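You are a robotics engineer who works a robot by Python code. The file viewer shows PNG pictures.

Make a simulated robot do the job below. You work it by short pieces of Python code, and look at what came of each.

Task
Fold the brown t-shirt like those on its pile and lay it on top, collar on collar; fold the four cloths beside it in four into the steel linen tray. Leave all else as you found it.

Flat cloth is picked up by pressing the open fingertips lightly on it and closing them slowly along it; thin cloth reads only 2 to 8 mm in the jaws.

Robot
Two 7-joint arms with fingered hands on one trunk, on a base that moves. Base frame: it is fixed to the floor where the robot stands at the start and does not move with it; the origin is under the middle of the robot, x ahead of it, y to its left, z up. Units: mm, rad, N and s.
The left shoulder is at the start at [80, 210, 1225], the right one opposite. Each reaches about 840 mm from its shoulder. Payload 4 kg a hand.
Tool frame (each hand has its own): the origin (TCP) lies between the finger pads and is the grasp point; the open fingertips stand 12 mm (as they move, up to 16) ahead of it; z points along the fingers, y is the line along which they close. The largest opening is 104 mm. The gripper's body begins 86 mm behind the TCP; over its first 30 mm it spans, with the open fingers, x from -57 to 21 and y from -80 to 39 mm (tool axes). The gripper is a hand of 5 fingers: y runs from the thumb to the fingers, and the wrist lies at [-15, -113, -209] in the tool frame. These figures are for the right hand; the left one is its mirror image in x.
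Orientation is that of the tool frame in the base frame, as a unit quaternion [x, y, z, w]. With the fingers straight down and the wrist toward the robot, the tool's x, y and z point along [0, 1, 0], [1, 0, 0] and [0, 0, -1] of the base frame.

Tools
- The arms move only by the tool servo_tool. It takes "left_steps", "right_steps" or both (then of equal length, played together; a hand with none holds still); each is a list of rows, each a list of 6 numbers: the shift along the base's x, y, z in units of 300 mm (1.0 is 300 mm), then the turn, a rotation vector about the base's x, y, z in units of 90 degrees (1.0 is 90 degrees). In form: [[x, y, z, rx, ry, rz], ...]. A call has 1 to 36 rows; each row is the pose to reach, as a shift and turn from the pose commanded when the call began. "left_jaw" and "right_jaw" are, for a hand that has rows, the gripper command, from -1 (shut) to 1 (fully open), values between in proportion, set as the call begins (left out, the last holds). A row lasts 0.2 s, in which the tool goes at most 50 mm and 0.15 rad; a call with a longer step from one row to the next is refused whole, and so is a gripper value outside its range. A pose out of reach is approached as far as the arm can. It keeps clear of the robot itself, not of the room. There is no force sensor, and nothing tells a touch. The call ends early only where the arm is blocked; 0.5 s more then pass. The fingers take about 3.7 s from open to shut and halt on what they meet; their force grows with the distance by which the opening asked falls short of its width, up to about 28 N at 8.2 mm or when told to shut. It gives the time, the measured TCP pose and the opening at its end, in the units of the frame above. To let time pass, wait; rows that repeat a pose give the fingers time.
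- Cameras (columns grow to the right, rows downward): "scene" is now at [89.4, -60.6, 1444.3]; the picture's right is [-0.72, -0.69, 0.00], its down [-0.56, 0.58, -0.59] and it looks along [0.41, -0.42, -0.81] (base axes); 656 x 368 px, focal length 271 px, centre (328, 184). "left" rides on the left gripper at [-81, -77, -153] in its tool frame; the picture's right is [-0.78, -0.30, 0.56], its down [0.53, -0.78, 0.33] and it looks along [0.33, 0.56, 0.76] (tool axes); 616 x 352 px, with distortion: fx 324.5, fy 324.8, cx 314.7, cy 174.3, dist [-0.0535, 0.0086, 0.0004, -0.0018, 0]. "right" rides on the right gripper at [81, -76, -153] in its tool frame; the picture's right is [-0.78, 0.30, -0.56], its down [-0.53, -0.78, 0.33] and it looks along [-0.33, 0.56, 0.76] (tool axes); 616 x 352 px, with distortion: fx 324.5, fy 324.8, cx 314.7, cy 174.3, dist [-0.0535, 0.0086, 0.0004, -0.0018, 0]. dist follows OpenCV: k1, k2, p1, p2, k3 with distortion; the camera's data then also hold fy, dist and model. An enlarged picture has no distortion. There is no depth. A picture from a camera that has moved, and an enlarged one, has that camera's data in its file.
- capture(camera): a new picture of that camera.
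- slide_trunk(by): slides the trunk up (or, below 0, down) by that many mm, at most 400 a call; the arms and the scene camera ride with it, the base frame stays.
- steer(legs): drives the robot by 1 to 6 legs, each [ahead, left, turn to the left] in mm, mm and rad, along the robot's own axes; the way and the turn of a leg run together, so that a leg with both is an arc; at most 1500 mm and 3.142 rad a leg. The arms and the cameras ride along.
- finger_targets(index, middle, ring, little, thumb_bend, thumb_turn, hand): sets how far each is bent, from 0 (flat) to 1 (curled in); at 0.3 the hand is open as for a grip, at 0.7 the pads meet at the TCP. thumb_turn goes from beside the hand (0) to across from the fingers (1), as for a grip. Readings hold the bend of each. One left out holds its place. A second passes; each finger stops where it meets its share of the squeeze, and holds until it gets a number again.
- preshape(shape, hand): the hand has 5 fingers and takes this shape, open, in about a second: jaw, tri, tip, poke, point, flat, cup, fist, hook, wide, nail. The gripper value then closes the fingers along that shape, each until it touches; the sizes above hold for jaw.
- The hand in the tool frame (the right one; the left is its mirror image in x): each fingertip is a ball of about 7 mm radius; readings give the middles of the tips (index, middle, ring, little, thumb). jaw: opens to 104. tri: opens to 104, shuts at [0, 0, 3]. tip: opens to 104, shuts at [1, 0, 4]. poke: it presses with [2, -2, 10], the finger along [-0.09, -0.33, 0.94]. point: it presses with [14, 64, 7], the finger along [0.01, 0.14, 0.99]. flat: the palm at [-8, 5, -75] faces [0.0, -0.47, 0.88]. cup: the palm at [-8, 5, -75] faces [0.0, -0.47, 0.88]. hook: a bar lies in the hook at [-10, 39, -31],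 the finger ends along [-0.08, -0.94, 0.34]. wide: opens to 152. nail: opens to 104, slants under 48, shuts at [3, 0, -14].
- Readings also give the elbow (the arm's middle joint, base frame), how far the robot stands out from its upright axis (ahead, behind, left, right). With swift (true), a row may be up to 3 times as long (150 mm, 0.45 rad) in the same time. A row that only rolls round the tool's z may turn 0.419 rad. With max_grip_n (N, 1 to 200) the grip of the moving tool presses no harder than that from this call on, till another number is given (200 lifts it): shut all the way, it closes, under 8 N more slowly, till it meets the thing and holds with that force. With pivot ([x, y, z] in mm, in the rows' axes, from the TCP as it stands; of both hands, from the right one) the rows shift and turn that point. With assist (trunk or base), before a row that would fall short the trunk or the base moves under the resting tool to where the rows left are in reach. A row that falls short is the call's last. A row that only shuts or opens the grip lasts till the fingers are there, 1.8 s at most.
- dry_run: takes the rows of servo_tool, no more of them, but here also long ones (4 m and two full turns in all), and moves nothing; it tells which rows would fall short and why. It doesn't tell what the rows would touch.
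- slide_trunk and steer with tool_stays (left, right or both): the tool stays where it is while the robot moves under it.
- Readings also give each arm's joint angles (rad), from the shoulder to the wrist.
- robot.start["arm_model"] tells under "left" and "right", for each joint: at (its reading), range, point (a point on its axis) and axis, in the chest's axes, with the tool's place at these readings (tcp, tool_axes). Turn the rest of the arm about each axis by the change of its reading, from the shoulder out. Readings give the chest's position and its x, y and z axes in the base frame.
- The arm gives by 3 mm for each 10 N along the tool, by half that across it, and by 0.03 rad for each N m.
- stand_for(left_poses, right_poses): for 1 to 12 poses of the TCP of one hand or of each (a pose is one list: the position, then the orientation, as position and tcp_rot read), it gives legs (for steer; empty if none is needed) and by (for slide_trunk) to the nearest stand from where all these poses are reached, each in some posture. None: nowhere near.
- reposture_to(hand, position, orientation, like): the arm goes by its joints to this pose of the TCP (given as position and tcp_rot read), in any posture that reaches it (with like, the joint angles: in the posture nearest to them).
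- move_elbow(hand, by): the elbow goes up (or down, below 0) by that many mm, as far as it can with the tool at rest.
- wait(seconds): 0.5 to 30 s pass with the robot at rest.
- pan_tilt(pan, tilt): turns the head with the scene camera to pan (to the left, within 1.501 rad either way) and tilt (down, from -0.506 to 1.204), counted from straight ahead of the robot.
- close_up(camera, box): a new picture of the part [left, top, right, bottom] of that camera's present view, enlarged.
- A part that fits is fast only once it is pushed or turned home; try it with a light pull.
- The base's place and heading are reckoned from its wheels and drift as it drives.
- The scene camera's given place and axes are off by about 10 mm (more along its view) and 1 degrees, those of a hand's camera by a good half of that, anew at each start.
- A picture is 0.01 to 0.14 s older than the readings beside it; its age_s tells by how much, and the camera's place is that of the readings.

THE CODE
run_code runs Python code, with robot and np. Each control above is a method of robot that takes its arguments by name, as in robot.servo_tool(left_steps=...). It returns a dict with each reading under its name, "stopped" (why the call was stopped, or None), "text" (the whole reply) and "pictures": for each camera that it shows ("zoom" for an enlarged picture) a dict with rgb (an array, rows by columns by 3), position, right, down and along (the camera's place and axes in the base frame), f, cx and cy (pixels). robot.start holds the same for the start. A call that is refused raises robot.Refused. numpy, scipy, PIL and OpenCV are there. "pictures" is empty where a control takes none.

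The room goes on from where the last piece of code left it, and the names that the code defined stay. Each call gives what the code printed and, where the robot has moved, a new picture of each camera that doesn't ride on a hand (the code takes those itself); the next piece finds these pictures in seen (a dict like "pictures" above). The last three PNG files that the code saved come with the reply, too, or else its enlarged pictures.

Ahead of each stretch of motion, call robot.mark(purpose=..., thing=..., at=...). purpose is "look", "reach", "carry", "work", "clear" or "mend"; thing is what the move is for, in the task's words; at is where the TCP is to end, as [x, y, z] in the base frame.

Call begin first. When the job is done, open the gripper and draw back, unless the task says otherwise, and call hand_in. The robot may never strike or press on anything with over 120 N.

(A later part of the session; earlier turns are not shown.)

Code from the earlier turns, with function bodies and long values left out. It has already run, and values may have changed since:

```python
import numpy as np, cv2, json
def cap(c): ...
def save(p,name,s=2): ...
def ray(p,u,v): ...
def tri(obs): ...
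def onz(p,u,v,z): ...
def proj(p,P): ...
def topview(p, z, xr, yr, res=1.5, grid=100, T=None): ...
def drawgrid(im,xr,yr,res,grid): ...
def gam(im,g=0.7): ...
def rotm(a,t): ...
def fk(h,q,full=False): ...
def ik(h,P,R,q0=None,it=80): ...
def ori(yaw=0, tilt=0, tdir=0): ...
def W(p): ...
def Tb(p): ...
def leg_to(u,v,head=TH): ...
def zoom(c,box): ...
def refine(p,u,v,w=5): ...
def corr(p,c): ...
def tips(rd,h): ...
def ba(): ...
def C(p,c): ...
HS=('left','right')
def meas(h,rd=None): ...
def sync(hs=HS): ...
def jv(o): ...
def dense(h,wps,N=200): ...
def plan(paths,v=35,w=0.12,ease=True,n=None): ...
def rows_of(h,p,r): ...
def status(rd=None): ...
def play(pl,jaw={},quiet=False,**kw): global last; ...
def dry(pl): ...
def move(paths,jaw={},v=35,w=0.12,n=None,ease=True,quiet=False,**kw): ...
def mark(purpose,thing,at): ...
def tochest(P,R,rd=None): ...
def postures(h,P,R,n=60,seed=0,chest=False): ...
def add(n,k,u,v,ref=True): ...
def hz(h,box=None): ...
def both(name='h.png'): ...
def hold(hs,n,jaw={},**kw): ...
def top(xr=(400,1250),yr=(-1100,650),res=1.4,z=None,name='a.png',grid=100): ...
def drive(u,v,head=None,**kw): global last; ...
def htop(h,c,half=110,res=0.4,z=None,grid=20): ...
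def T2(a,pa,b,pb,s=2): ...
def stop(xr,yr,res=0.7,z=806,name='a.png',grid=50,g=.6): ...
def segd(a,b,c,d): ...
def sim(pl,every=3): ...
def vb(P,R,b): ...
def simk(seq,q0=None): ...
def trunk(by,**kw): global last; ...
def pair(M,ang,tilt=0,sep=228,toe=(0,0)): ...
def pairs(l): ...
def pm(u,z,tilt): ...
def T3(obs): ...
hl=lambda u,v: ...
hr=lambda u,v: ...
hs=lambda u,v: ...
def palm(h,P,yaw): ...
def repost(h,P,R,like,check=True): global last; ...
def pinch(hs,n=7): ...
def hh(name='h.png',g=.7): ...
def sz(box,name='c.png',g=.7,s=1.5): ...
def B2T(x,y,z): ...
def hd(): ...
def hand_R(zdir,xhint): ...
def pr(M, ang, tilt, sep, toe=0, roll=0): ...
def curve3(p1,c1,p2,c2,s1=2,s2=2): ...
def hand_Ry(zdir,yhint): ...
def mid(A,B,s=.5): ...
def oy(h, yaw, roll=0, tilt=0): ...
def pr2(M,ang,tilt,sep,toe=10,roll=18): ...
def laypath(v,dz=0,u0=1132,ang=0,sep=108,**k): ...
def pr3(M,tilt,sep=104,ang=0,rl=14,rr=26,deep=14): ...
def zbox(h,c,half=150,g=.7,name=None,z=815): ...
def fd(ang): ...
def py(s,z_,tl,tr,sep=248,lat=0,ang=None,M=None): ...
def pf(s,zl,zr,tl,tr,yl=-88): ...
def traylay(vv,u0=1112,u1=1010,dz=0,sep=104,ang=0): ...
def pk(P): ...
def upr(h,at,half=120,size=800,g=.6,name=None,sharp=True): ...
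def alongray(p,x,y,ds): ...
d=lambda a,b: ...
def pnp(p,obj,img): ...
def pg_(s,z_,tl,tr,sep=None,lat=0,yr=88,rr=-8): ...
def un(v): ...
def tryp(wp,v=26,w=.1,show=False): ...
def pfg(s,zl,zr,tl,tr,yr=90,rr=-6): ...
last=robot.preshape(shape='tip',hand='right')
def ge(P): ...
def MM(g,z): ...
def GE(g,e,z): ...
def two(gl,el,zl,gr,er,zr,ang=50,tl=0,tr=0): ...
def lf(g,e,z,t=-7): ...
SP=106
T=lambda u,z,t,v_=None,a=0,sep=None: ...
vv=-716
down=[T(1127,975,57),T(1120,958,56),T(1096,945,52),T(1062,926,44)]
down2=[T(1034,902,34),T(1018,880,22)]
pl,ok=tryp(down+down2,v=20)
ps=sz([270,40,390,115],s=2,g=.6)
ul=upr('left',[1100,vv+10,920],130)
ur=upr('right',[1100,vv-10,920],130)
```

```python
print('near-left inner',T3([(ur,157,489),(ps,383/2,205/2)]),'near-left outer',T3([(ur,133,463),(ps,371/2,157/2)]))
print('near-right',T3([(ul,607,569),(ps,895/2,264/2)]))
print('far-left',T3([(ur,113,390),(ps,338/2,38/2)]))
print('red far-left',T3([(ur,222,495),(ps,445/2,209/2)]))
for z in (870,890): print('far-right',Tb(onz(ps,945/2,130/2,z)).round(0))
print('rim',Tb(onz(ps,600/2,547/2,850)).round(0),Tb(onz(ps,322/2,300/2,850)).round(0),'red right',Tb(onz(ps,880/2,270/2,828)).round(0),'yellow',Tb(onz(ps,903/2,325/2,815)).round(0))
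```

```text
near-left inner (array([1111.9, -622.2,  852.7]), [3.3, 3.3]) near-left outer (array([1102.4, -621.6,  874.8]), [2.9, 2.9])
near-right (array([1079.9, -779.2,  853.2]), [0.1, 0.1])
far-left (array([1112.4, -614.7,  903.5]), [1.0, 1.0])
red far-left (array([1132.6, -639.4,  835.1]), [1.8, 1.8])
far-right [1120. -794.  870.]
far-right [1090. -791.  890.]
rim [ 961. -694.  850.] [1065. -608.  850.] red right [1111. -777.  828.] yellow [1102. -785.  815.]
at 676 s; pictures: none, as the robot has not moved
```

```python
def T2(ul_,ur_,z,t,v_=None,zr=None):
    a=np.degrees(np.arcsin((ur_-ul_)/SP));o=pr2([(ul_+ur_)/2,v_ or vv,z],a,t,SP)
    if zr: o['right']=(o['right'][0]+[0,0,zr-z],o['right'][1])
    return o
vv=-718
A_=[T2(1128,1156,1000,56),T2(1132,1162,975,55),T2(1131,1160,952,53)]
B_=[T2(1114,1138,936,50),T2(1085,1098,922,45),T2(1060,1062,905,38)]
C_=[T2(1040,1032,884,28),T2(1031,1019,871,20)]
pl,ok=tryp(A_+B_+C_,v=18)
if ok:
    mark('carry','green cloth',[1019,-770,871])
    move(pairs(A_),v=18)
    ps=sz([270,40,390,115],s=2,g=.6)
    ul=upr('left',[1140,vv+10,880],130);ur=upr('right',[1140,vv-10,880],130)
```

```text
18 right hand would fall short: row 4, 5, 6, 7, 8 (row 4: joint 4 at its end (1 is at the shoulder); short by 7.0 mm and 0.052 rad; another posture of the arm reaches the last pose; with assist the robot looks for a place from which the rows are in reach)
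at 677 s; pictures: scene
```

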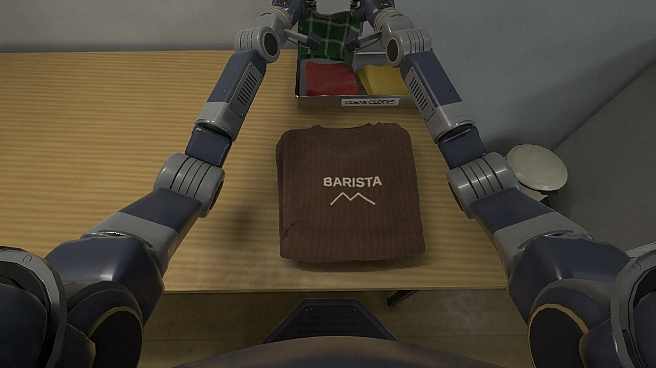

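```python
def T2(ul_,ur_,z,t,v_=None,ao=0):
    a=np.degrees(np.arcsin((ur_-ul_)/SP));o=pr2([(ul_+ur_)/2,v_ or vv,z],a,t,SP);o2=pr2([0,0,0],ao,t,SP)
    return {h:(o[h][0],o2[h][1]) for h in HS}
A_=[T2(1128,1154,1000,54),T2(1132,1160,975,52),T2(1131,1156,952,50)]
B_=[T2(1114,1136,936,48),T2(1085,1098,922,44),T2(1060,1062,905,38)]
C_=[T2(1040,1032,884,28),T2(1031,1019,871,20)]
pl,ok=tryp(A_+B_+C_,v=18)
if ok:
    mark('carry','green cloth',[1019,-770,871])
    move(pairs(A_),v=18)
    ps=sz([270,40,390,115],s=2,g=.6)
    ul=upr('left',[1140,vv+10,880],130);ur=upr('right',[1140,vv-10,880],130)
```

```text
18 every row is in reach
left [1132.2 -667.9  952.2] err [ 1.2 -1.4  0.2] [-0.003 -0.003 -0.001] open 0.0 elbow [ 646. -454. 1063.] q [ 0.11  1.32 -1.54  0.46  1.33  0.15  0.17]
right [1157.7 -766.   951.1] err [ 1.7  3.5 -0.9] [-0.005 -0.002  0.002] open 0.0 elbow [ 660. -940. 1076.] q [-0.02  1.36 -1.73  0.16  0.94  0.24  0.8 ]
t 679.1 base [ 282. -724.] 0.8 chest z 1137.2 stopped None
at 680 s; pictures: scene, c.png, l.png, r.png
```

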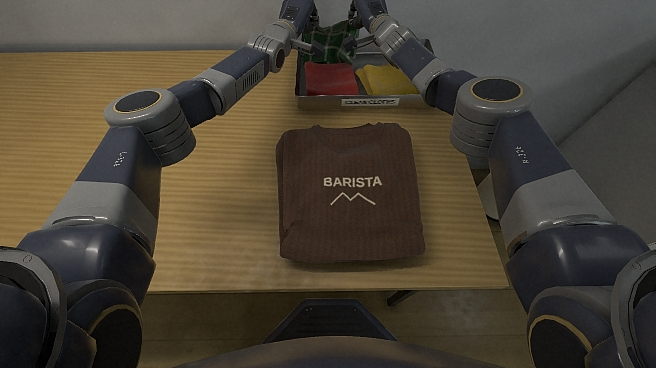

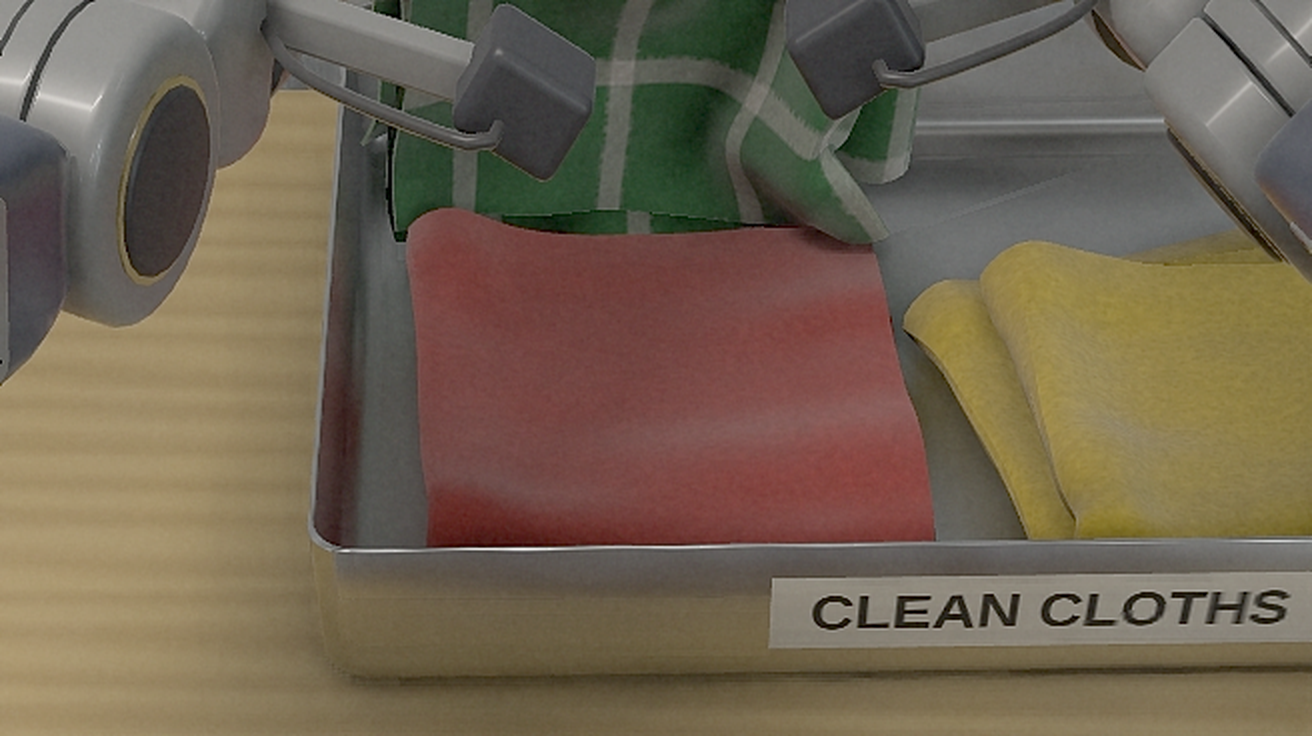

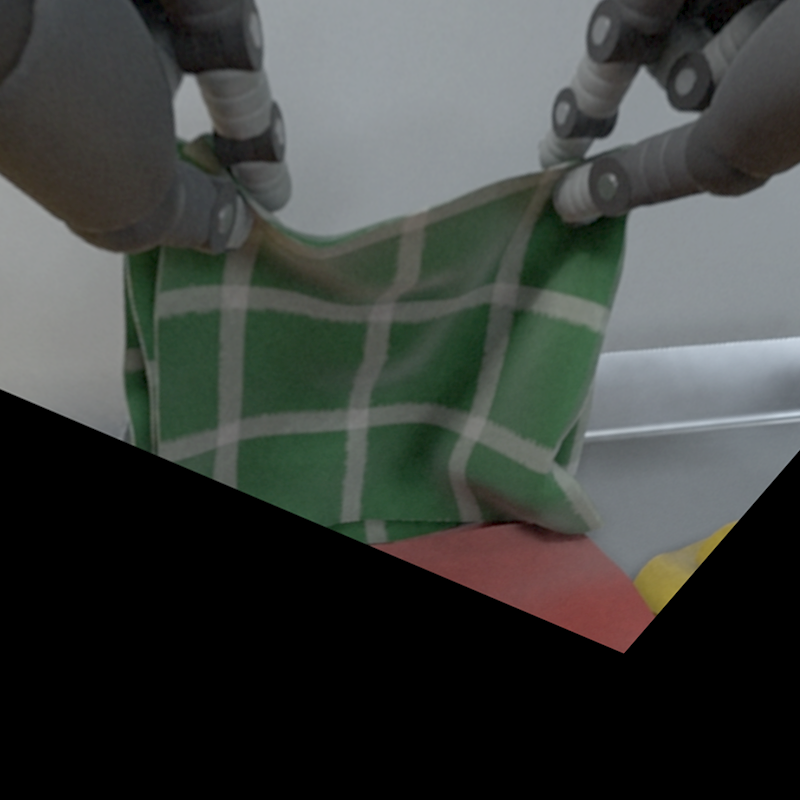

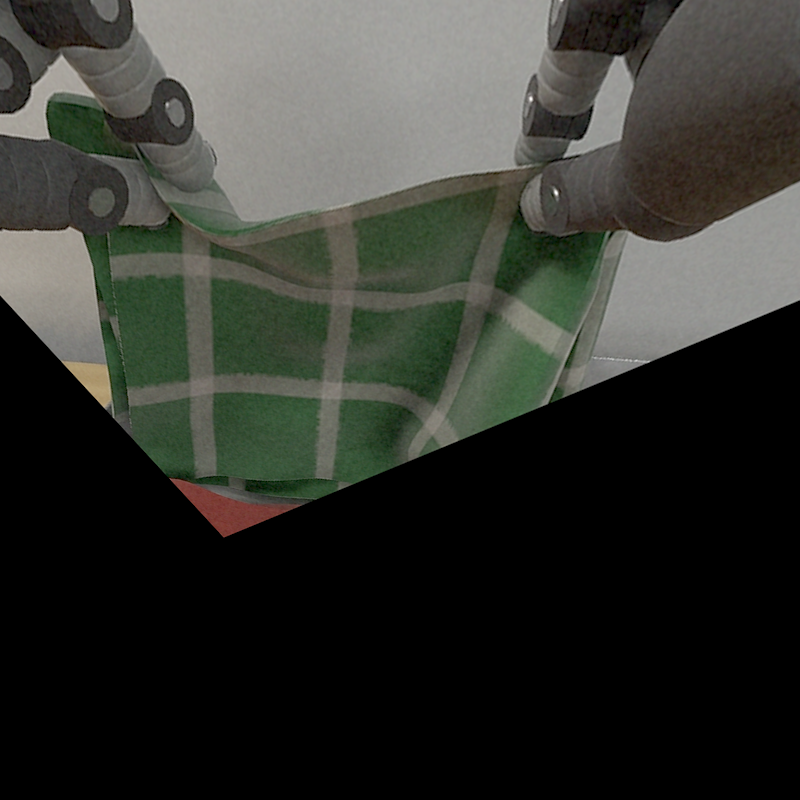

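```python
A2_=[T2(1131,1158,962,52,-724,),T2(1131,1158,966,52,-736),T2(1131,1157,956,50,-736)]
A2_[0]['right']=(A2_[0]['right'][0]+[0,0,20],A2_[0]['right'][1]);A2_[1]['right']=(A2_[1]['right'][0]+[0,0,18],A2_[1]['right'][1])
pl,ok=tryp(A2_,v=10)
if ok:
    play(pl)
    ps=sz([270,40,390,115],s=2,g=.6)
    ul=upr('left',[1140,vv-20,880],130)
```

```text
9 every row is in reach
left [1132.3 -686.3  955.9] err [ 1.3 -1.7 -0.1] [-0.001 -0.007 -0.001] open 0.0 elbow [ 646. -467. 1058.] q [ 0.07  1.31 -1.45  0.44  1.36  0.13  0.06]
right [1158.7 -784.3  955.2] err [ 1.7  3.1 -0.8] [-0.003 -0.008  0.004] open 0.0 elbow [ 659. -954. 1079.] q [ 0.03  1.36 -1.74  0.19  0.9   0.25  0.83]
t 682.0 base [ 282. -724.] 0.8 chest z 1137.2 stopped None
at 683 s; pictures: scene, c.png, l.png
```

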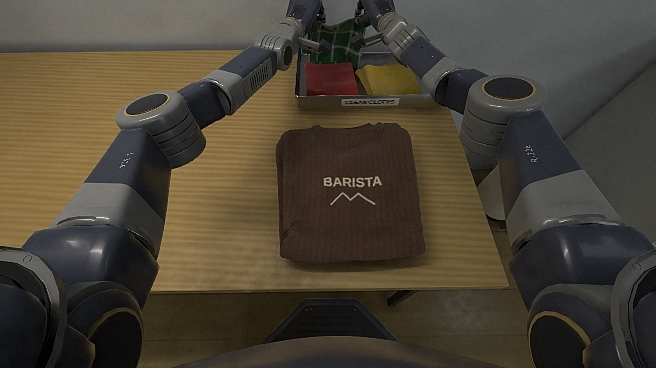

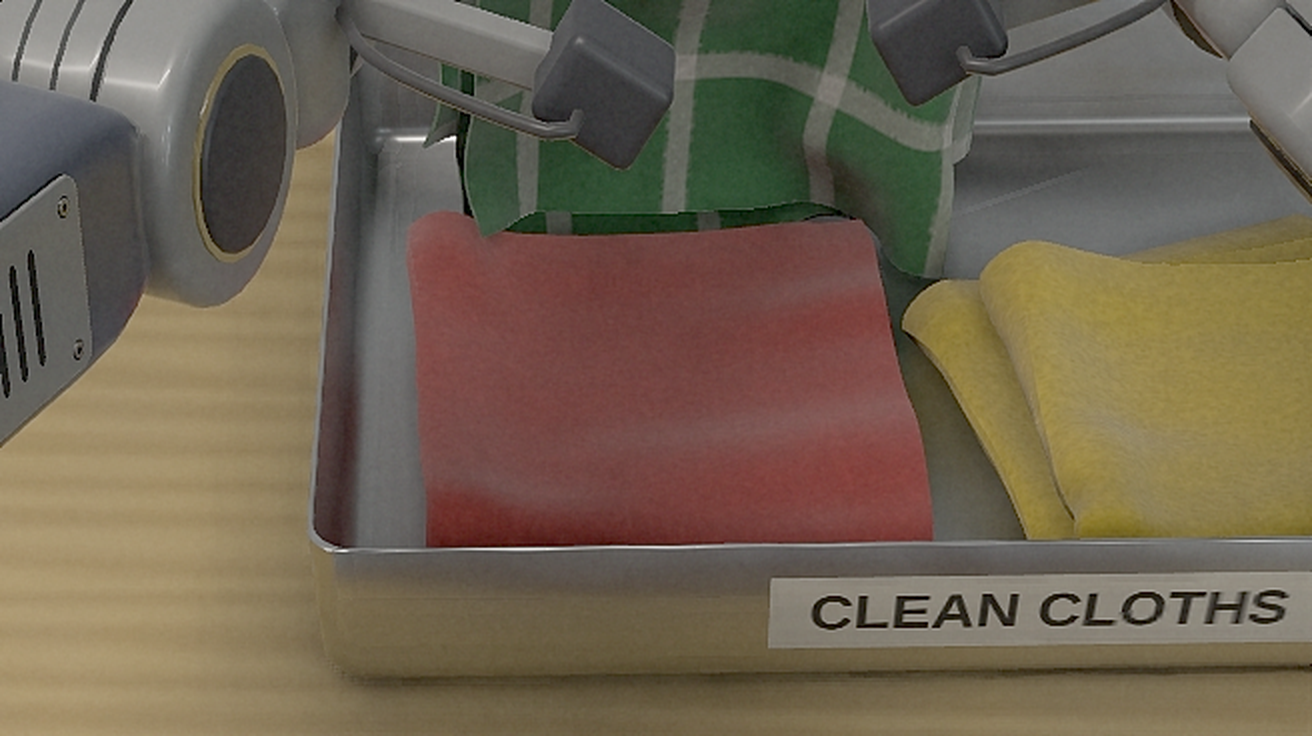

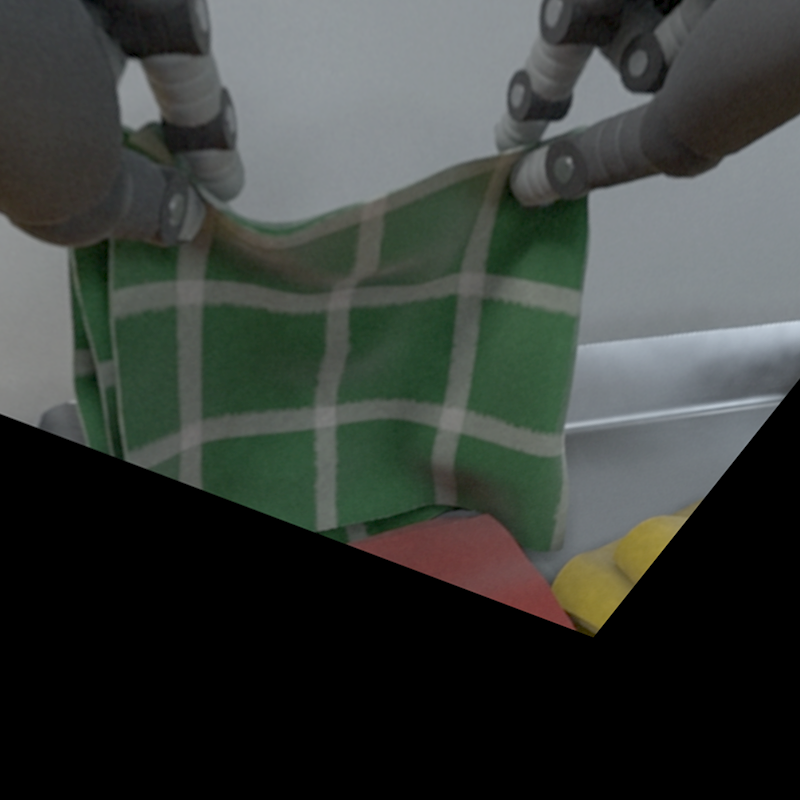

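```python
B_=[T2(1147,1157,958,51,-734),T2(1140,1152,948,50,-732),T2(1116,1134,935,48,-728),T2(1086,1098,921,44,-724),T2(1061,1062,904,38,-722)]
C_=[T2(1040,1032,884,28,-720),T2(1031,1019,871,20,-720)]
pl,ok=tryp(B_+C_,v=15)
if ok:
    move(pairs(B_),v=15)
    ps=sz([270,40,390,115],s=2,g=.6)
    ul=upr('left',[1090,vv+10,860],120);ur=upr('right',[1090,vv-10,860],120)
```

```text
15 every row is in reach
left [1059.4 -671.2  904.4] err [-1.6 -2.2  0.4] [ 0.001 -0.003  0.002] open 0.0 elbow [ 578. -490.  932.] q [ 0.04  0.88 -0.42  0.91  0.54 -0.43 -0.08]
right [1061.  -772.8  904.2] err [-1.   2.2  0.2] [-0.008 -0.004  0.005] open 0.0 elbow [ 589. -986.  944.] q [ 0.2   0.92 -0.71  0.94  0.55 -0.39  0.14]
t 686.1 base [ 282. -724.] 0.8 chest z 1137.2 stopped None
at 686 s; pictures: scene, c.png, l.png, r.png
```

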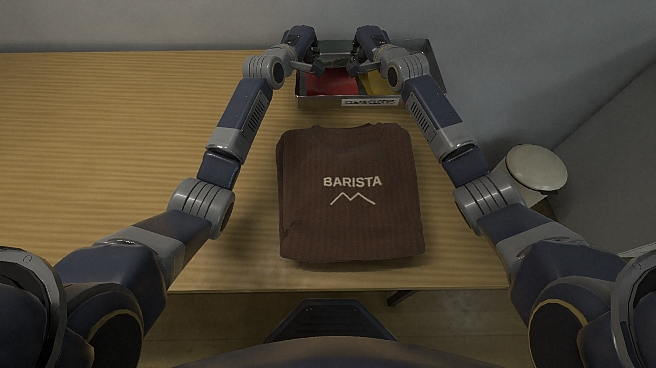

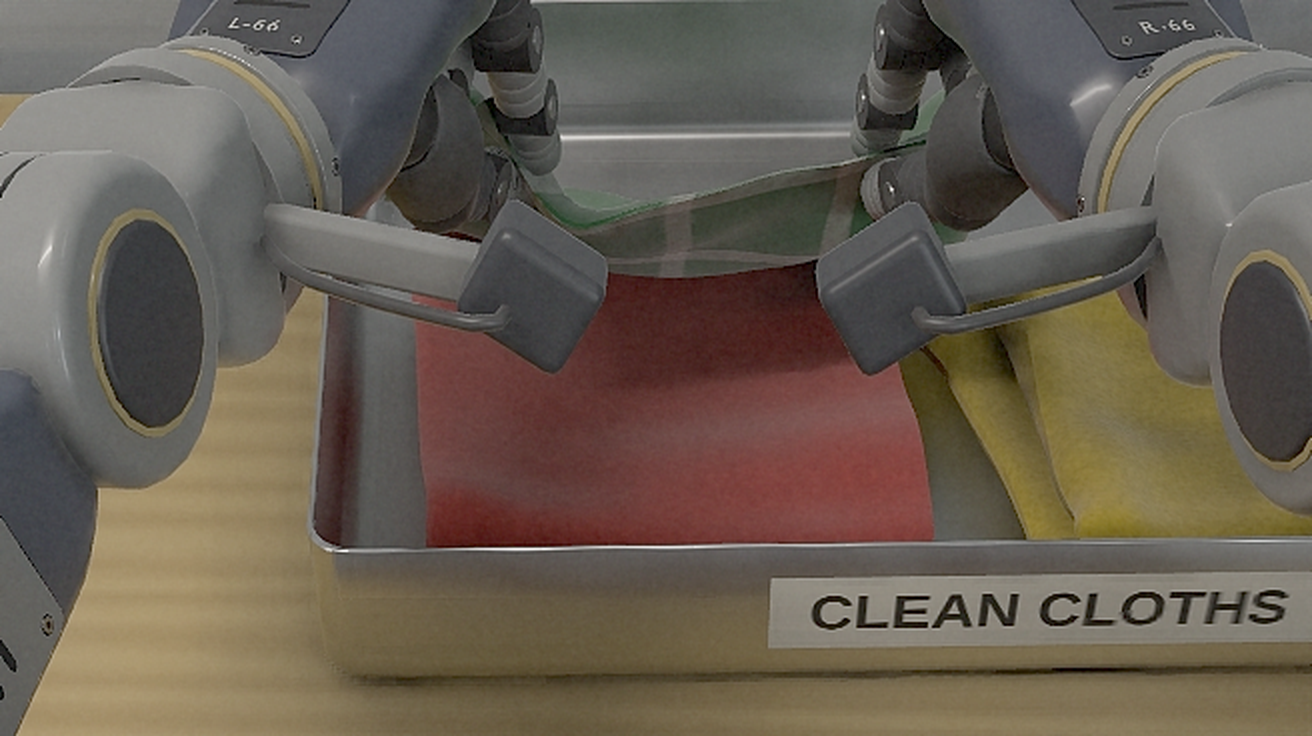

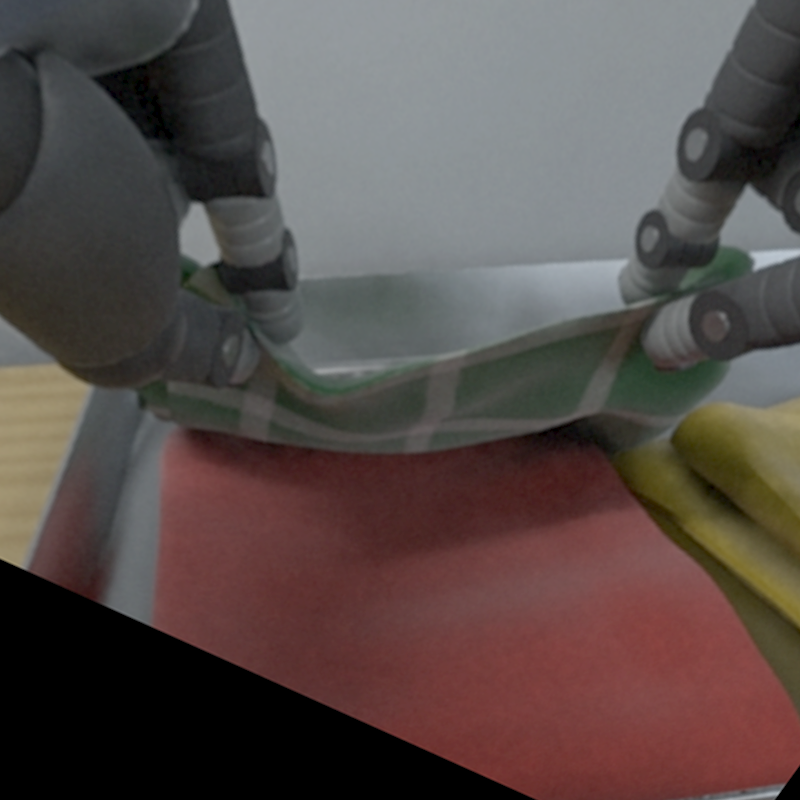

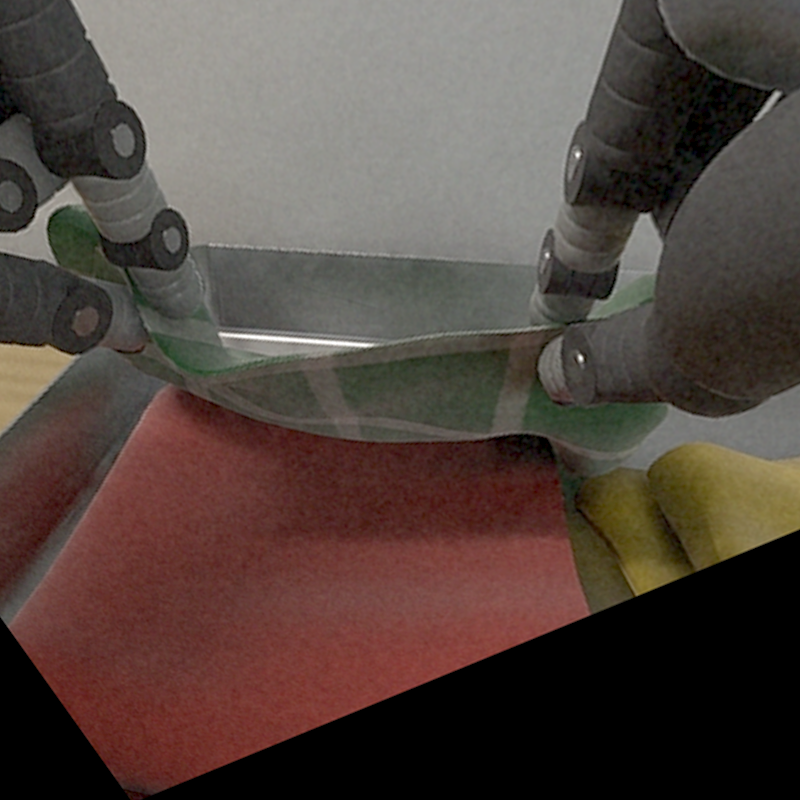

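```python
move(pairs(C_),v=14)
ps=sz([270,40,390,115],s=2,g=.6)
ul=upr('left',[1080,vv+20,845],110);ur=upr('right',[1080,vv-10,845],110)
```

```text
left [1029.3 -670.1  872.1] err [-1.7 -2.7  1.1] [-0.002  0.001 -0.004] open 0.0 elbow [ 589. -492.  944.] q [ 0.04  0.93 -0.39  0.89  0.52 -0.77  0.04]
right [1017.6 -770.4  871.3] err [-1.4  2.2  0.3] [ 0.    -0.003 -0.001] open 0.0 elbow [ 590. -988.  945.] q [ 0.21  0.93 -0.69  1.    0.59 -0.75  0.23]
t 687.6 base [ 282. -724.] 0.8 chest z 1137.2 stopped None
at 688 s; pictures: scene, c.png, l.png, r.png
```

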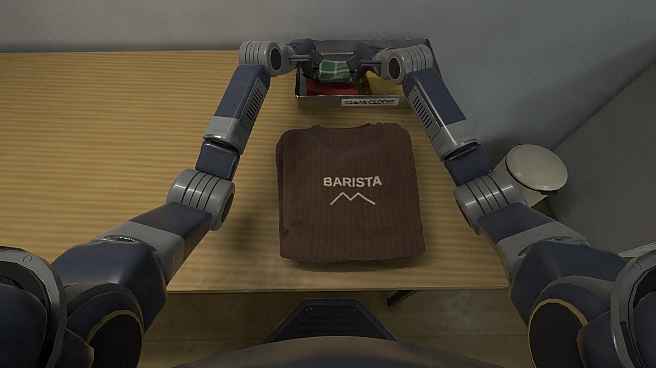

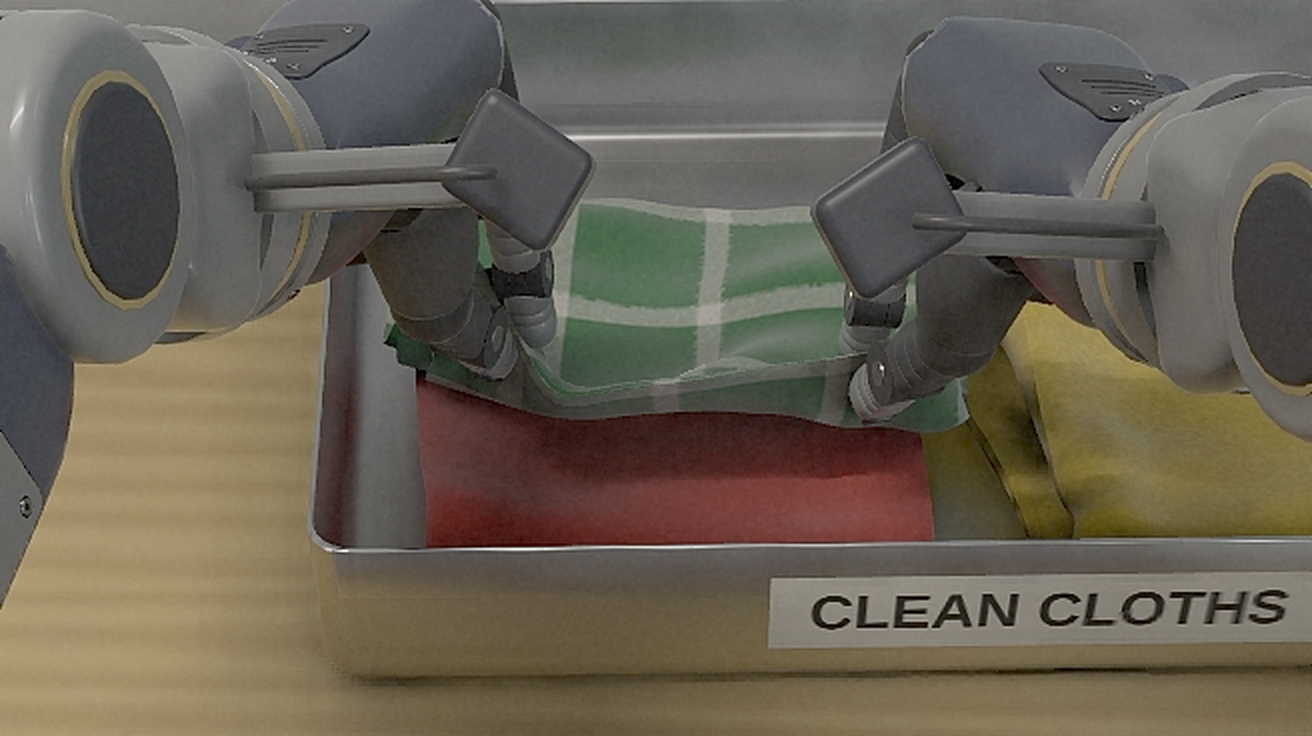

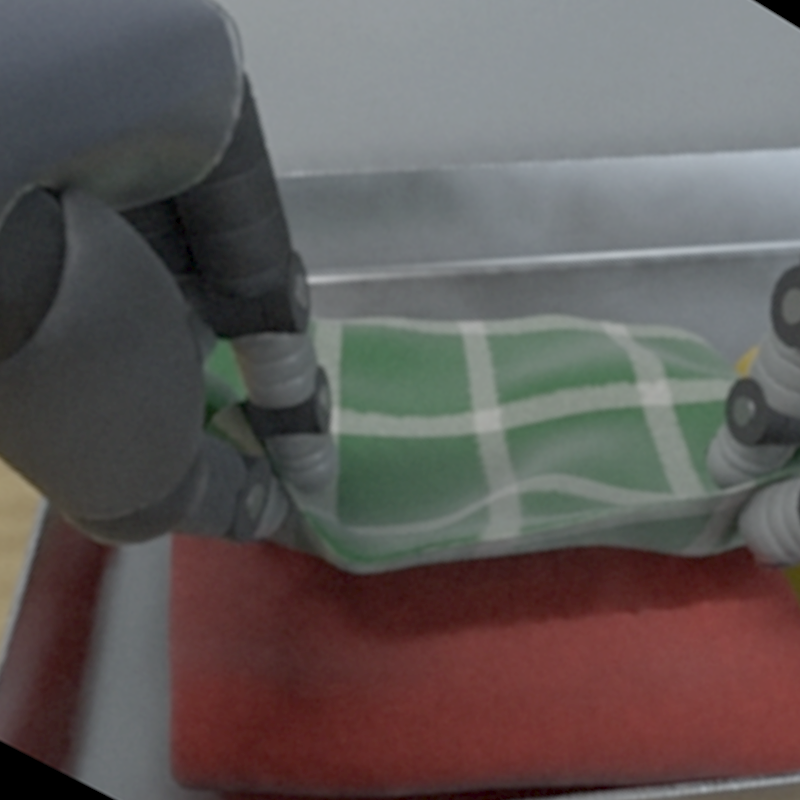

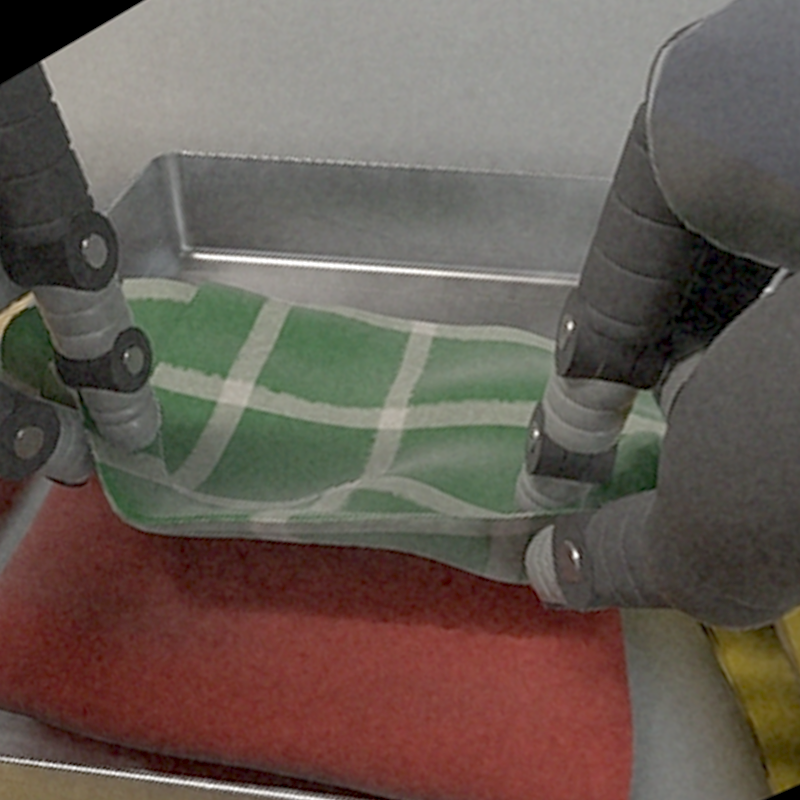

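```python
mark('clear','green cloth',[960,-770,935])
e1=T2(1022,1012,868,18,-720)
move(pairs([e1]),v=10,quiet=True)
e2=T2(1018,1008,878,16,-720)
play(plan(pairs([e2]),n=8,ease=False),{'left':46,'right':46},quiet=True)
for h in HS: print(h,Tb(tips(last,h))[[0,4]].round(0).tolist())
ps=sz([270,40,390,115],s=2,g=.6)
ul=upr('left',[1050,vv+30,850],110);ur=upr('right',[1050,vv-20,850],110)
```

```text
left [[1045.0, -677.0, 883.0], [987.0, -665.0, 867.0]]
right [[1036.0, -763.0, 883.0], [978.0, -775.0, 867.0]]
at 690 s; pictures: scene, c.png, l.png, r.png
```

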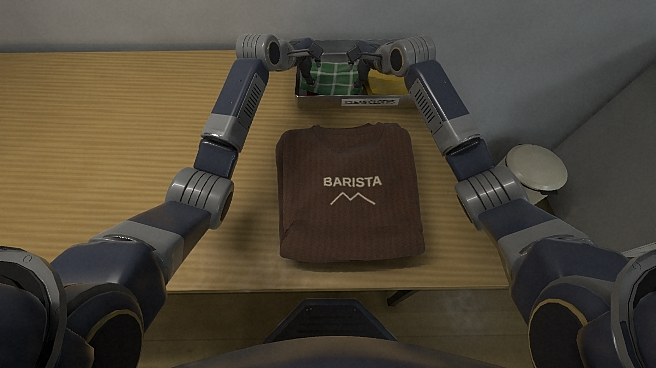

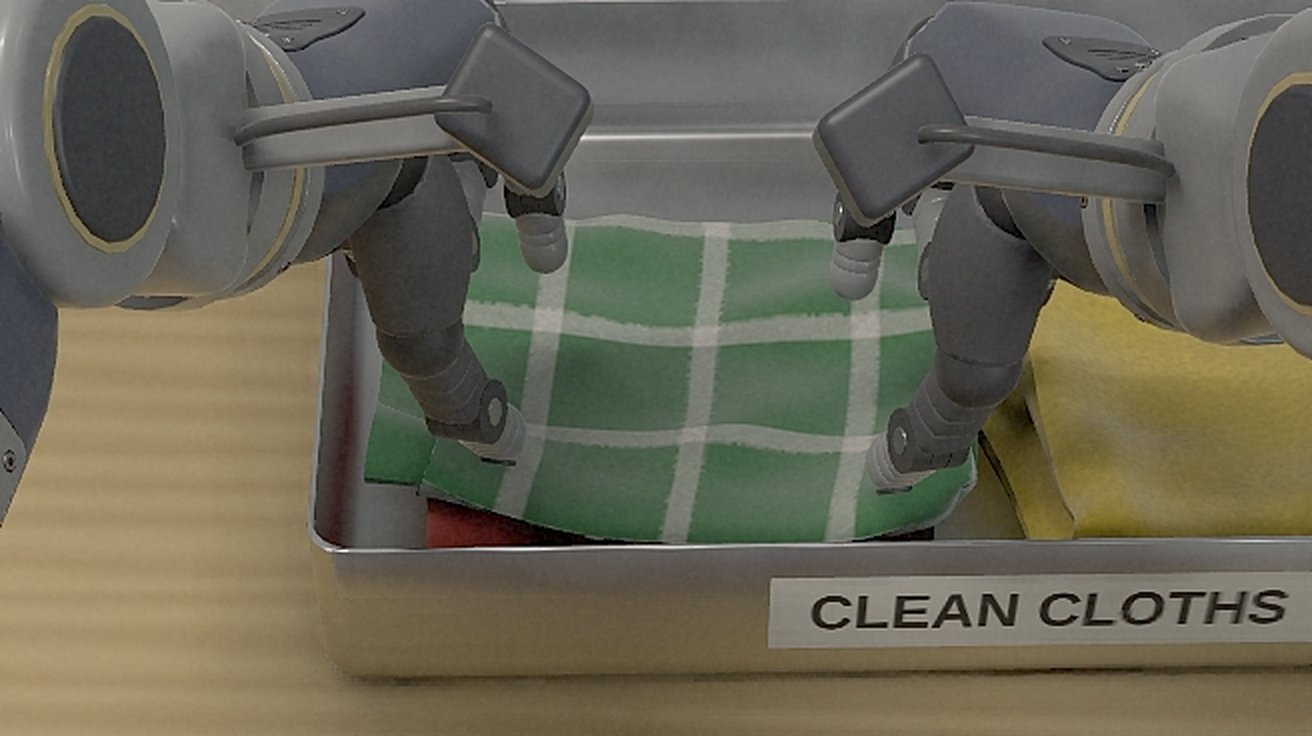

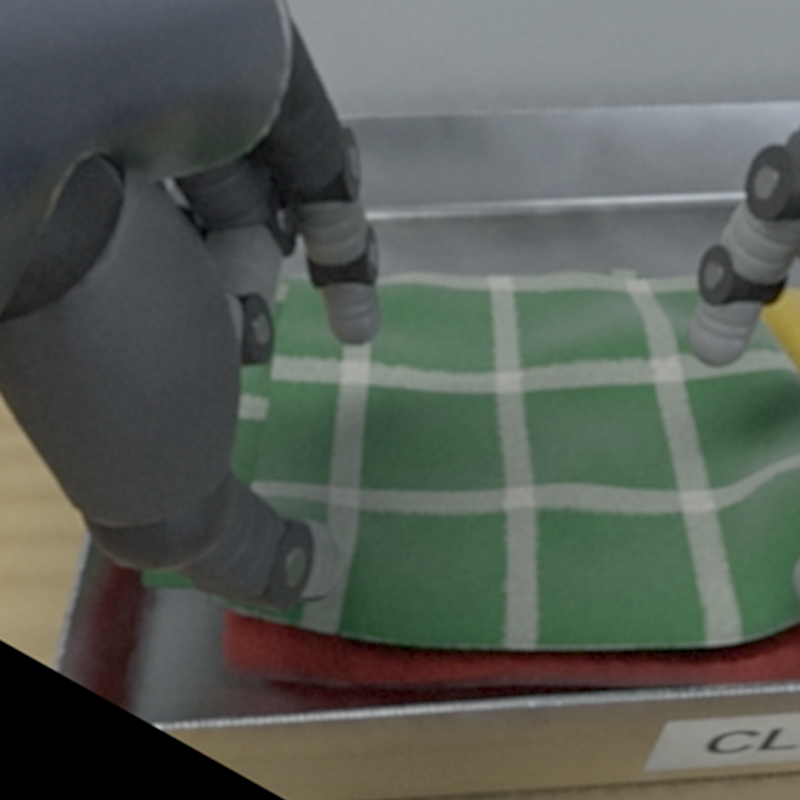

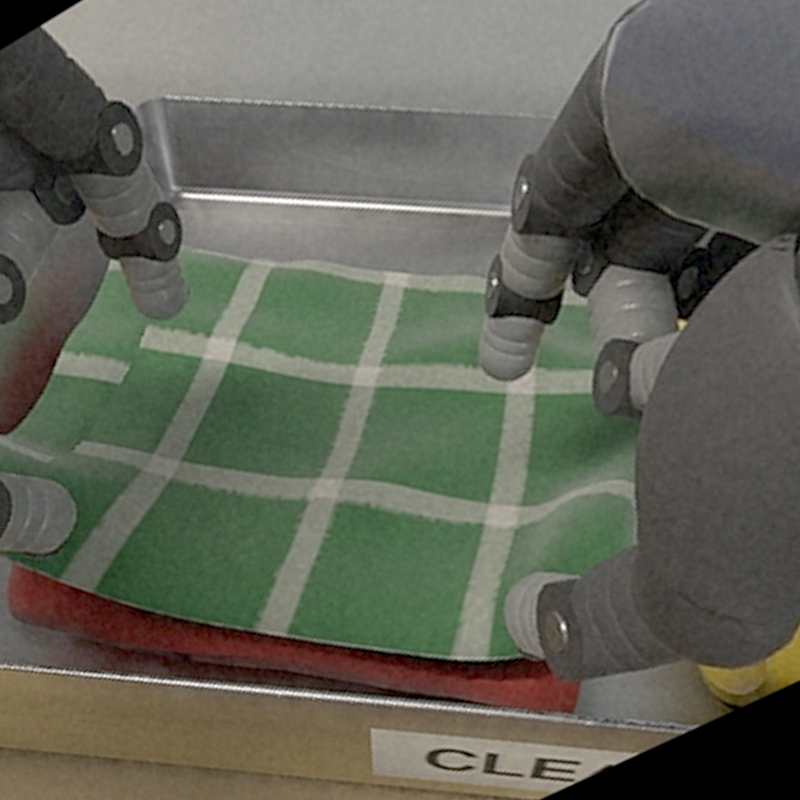

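```python
w=[T2(1012,1004,905,14,-720),{'left':([1010,-690,985],pr2([0,0,0],0,6,SP)['left'][1]),'right':([1000,-850,985],pr2([0,0,0],0,6,SP)['right'][1])}]
pl,ok=tryp(w,v=28)
if ok:
    play(pl)
    ps=sz([280,45,380,101],s=2,g=.6)
    ul=upr('left',[1080,-690,840],120);ur=upr('right',[1070,-800,835],170)
```

```text
6 every row is in reach
left [1008.3 -692.5  986.4] err [-1.7 -2.5  1.4] [ 0.001  0.001 -0.001] open 45.6 elbow [ 639. -509. 1025.] q [-0.03  1.25 -0.36  0.82  0.53 -1.23  0.22]
right [ 998.9 -848.2  985.1] err [-1.1  1.8  0.1] [-0.002 -0.005  0.002] open 46.3 elbow [  628. -1021.  1019.] q [ 0.3   1.22 -0.58  0.98  0.81 -1.26  0.17]
t 692.0 base [ 282. -724.] 0.8 chest z 1136.7 stopped None
at 692 s; pictures: scene, c.png, l.png, r.png
```

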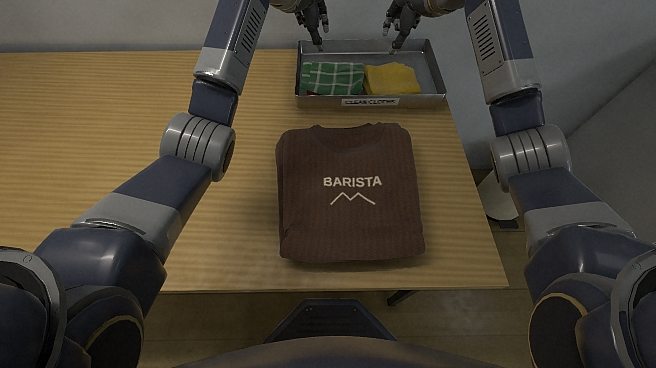

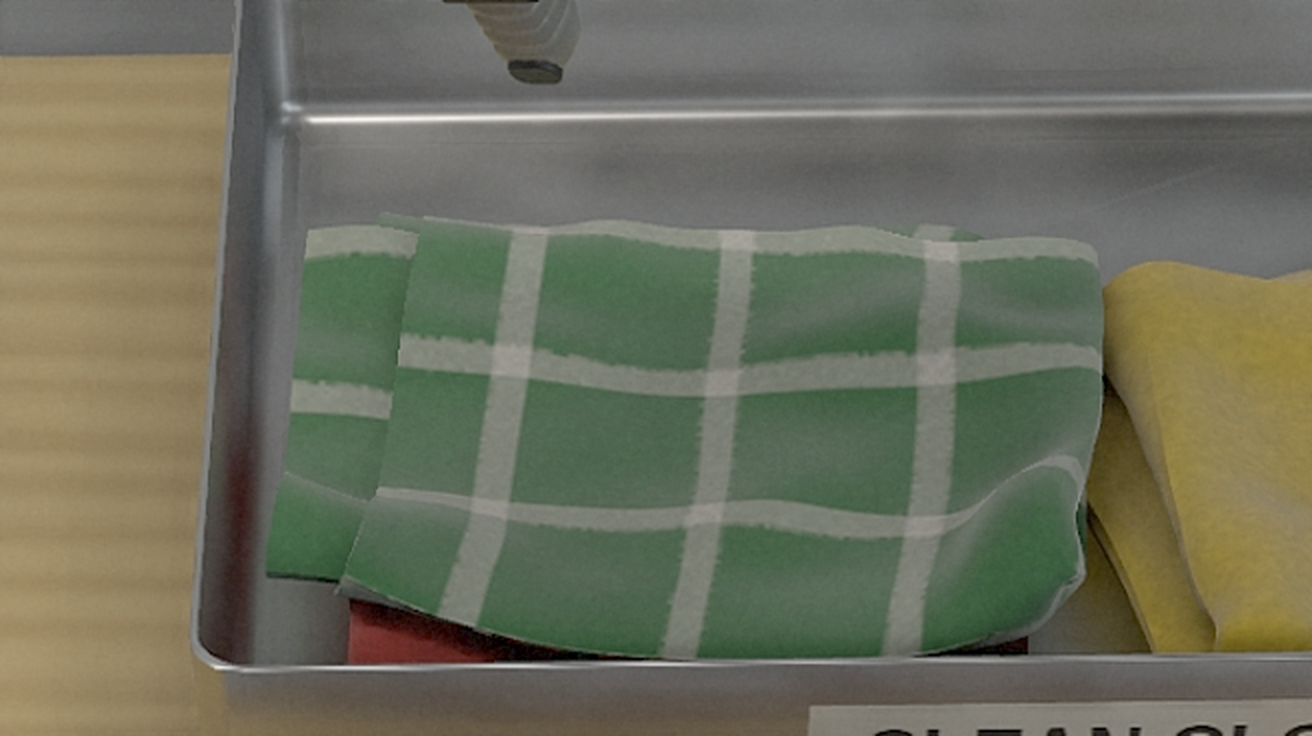

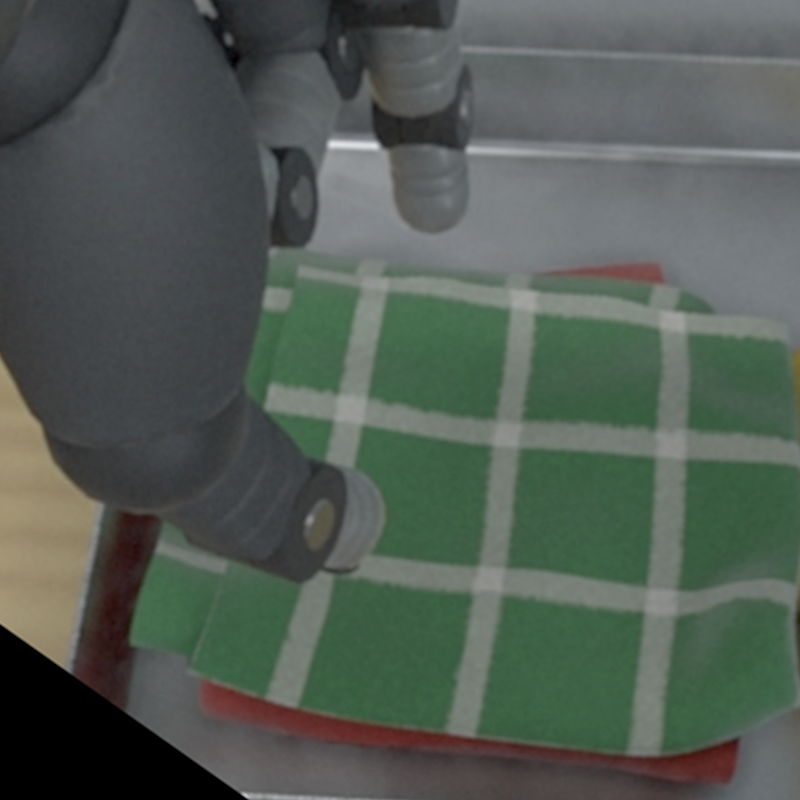

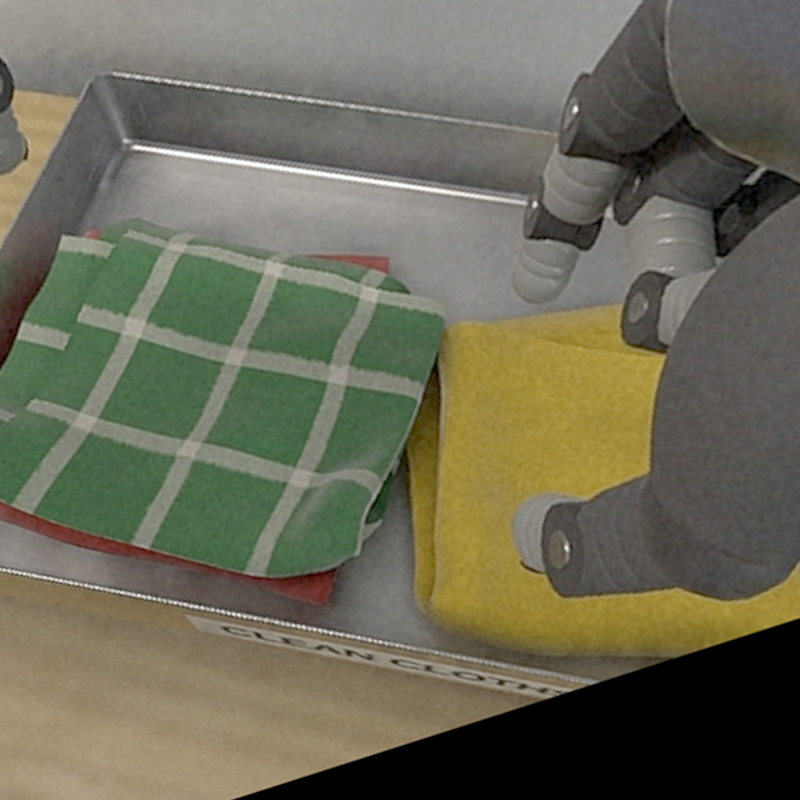

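```python
ps=sz([355,45,455,101],s=2,g=.6)
qr=zbox('right',(1070,-900),110,z=820)
p=stop((880,1260),(-1120,-560),0.6,z=850)
```

```text
at 692 s; pictures: c.png, r.png, a.png
```

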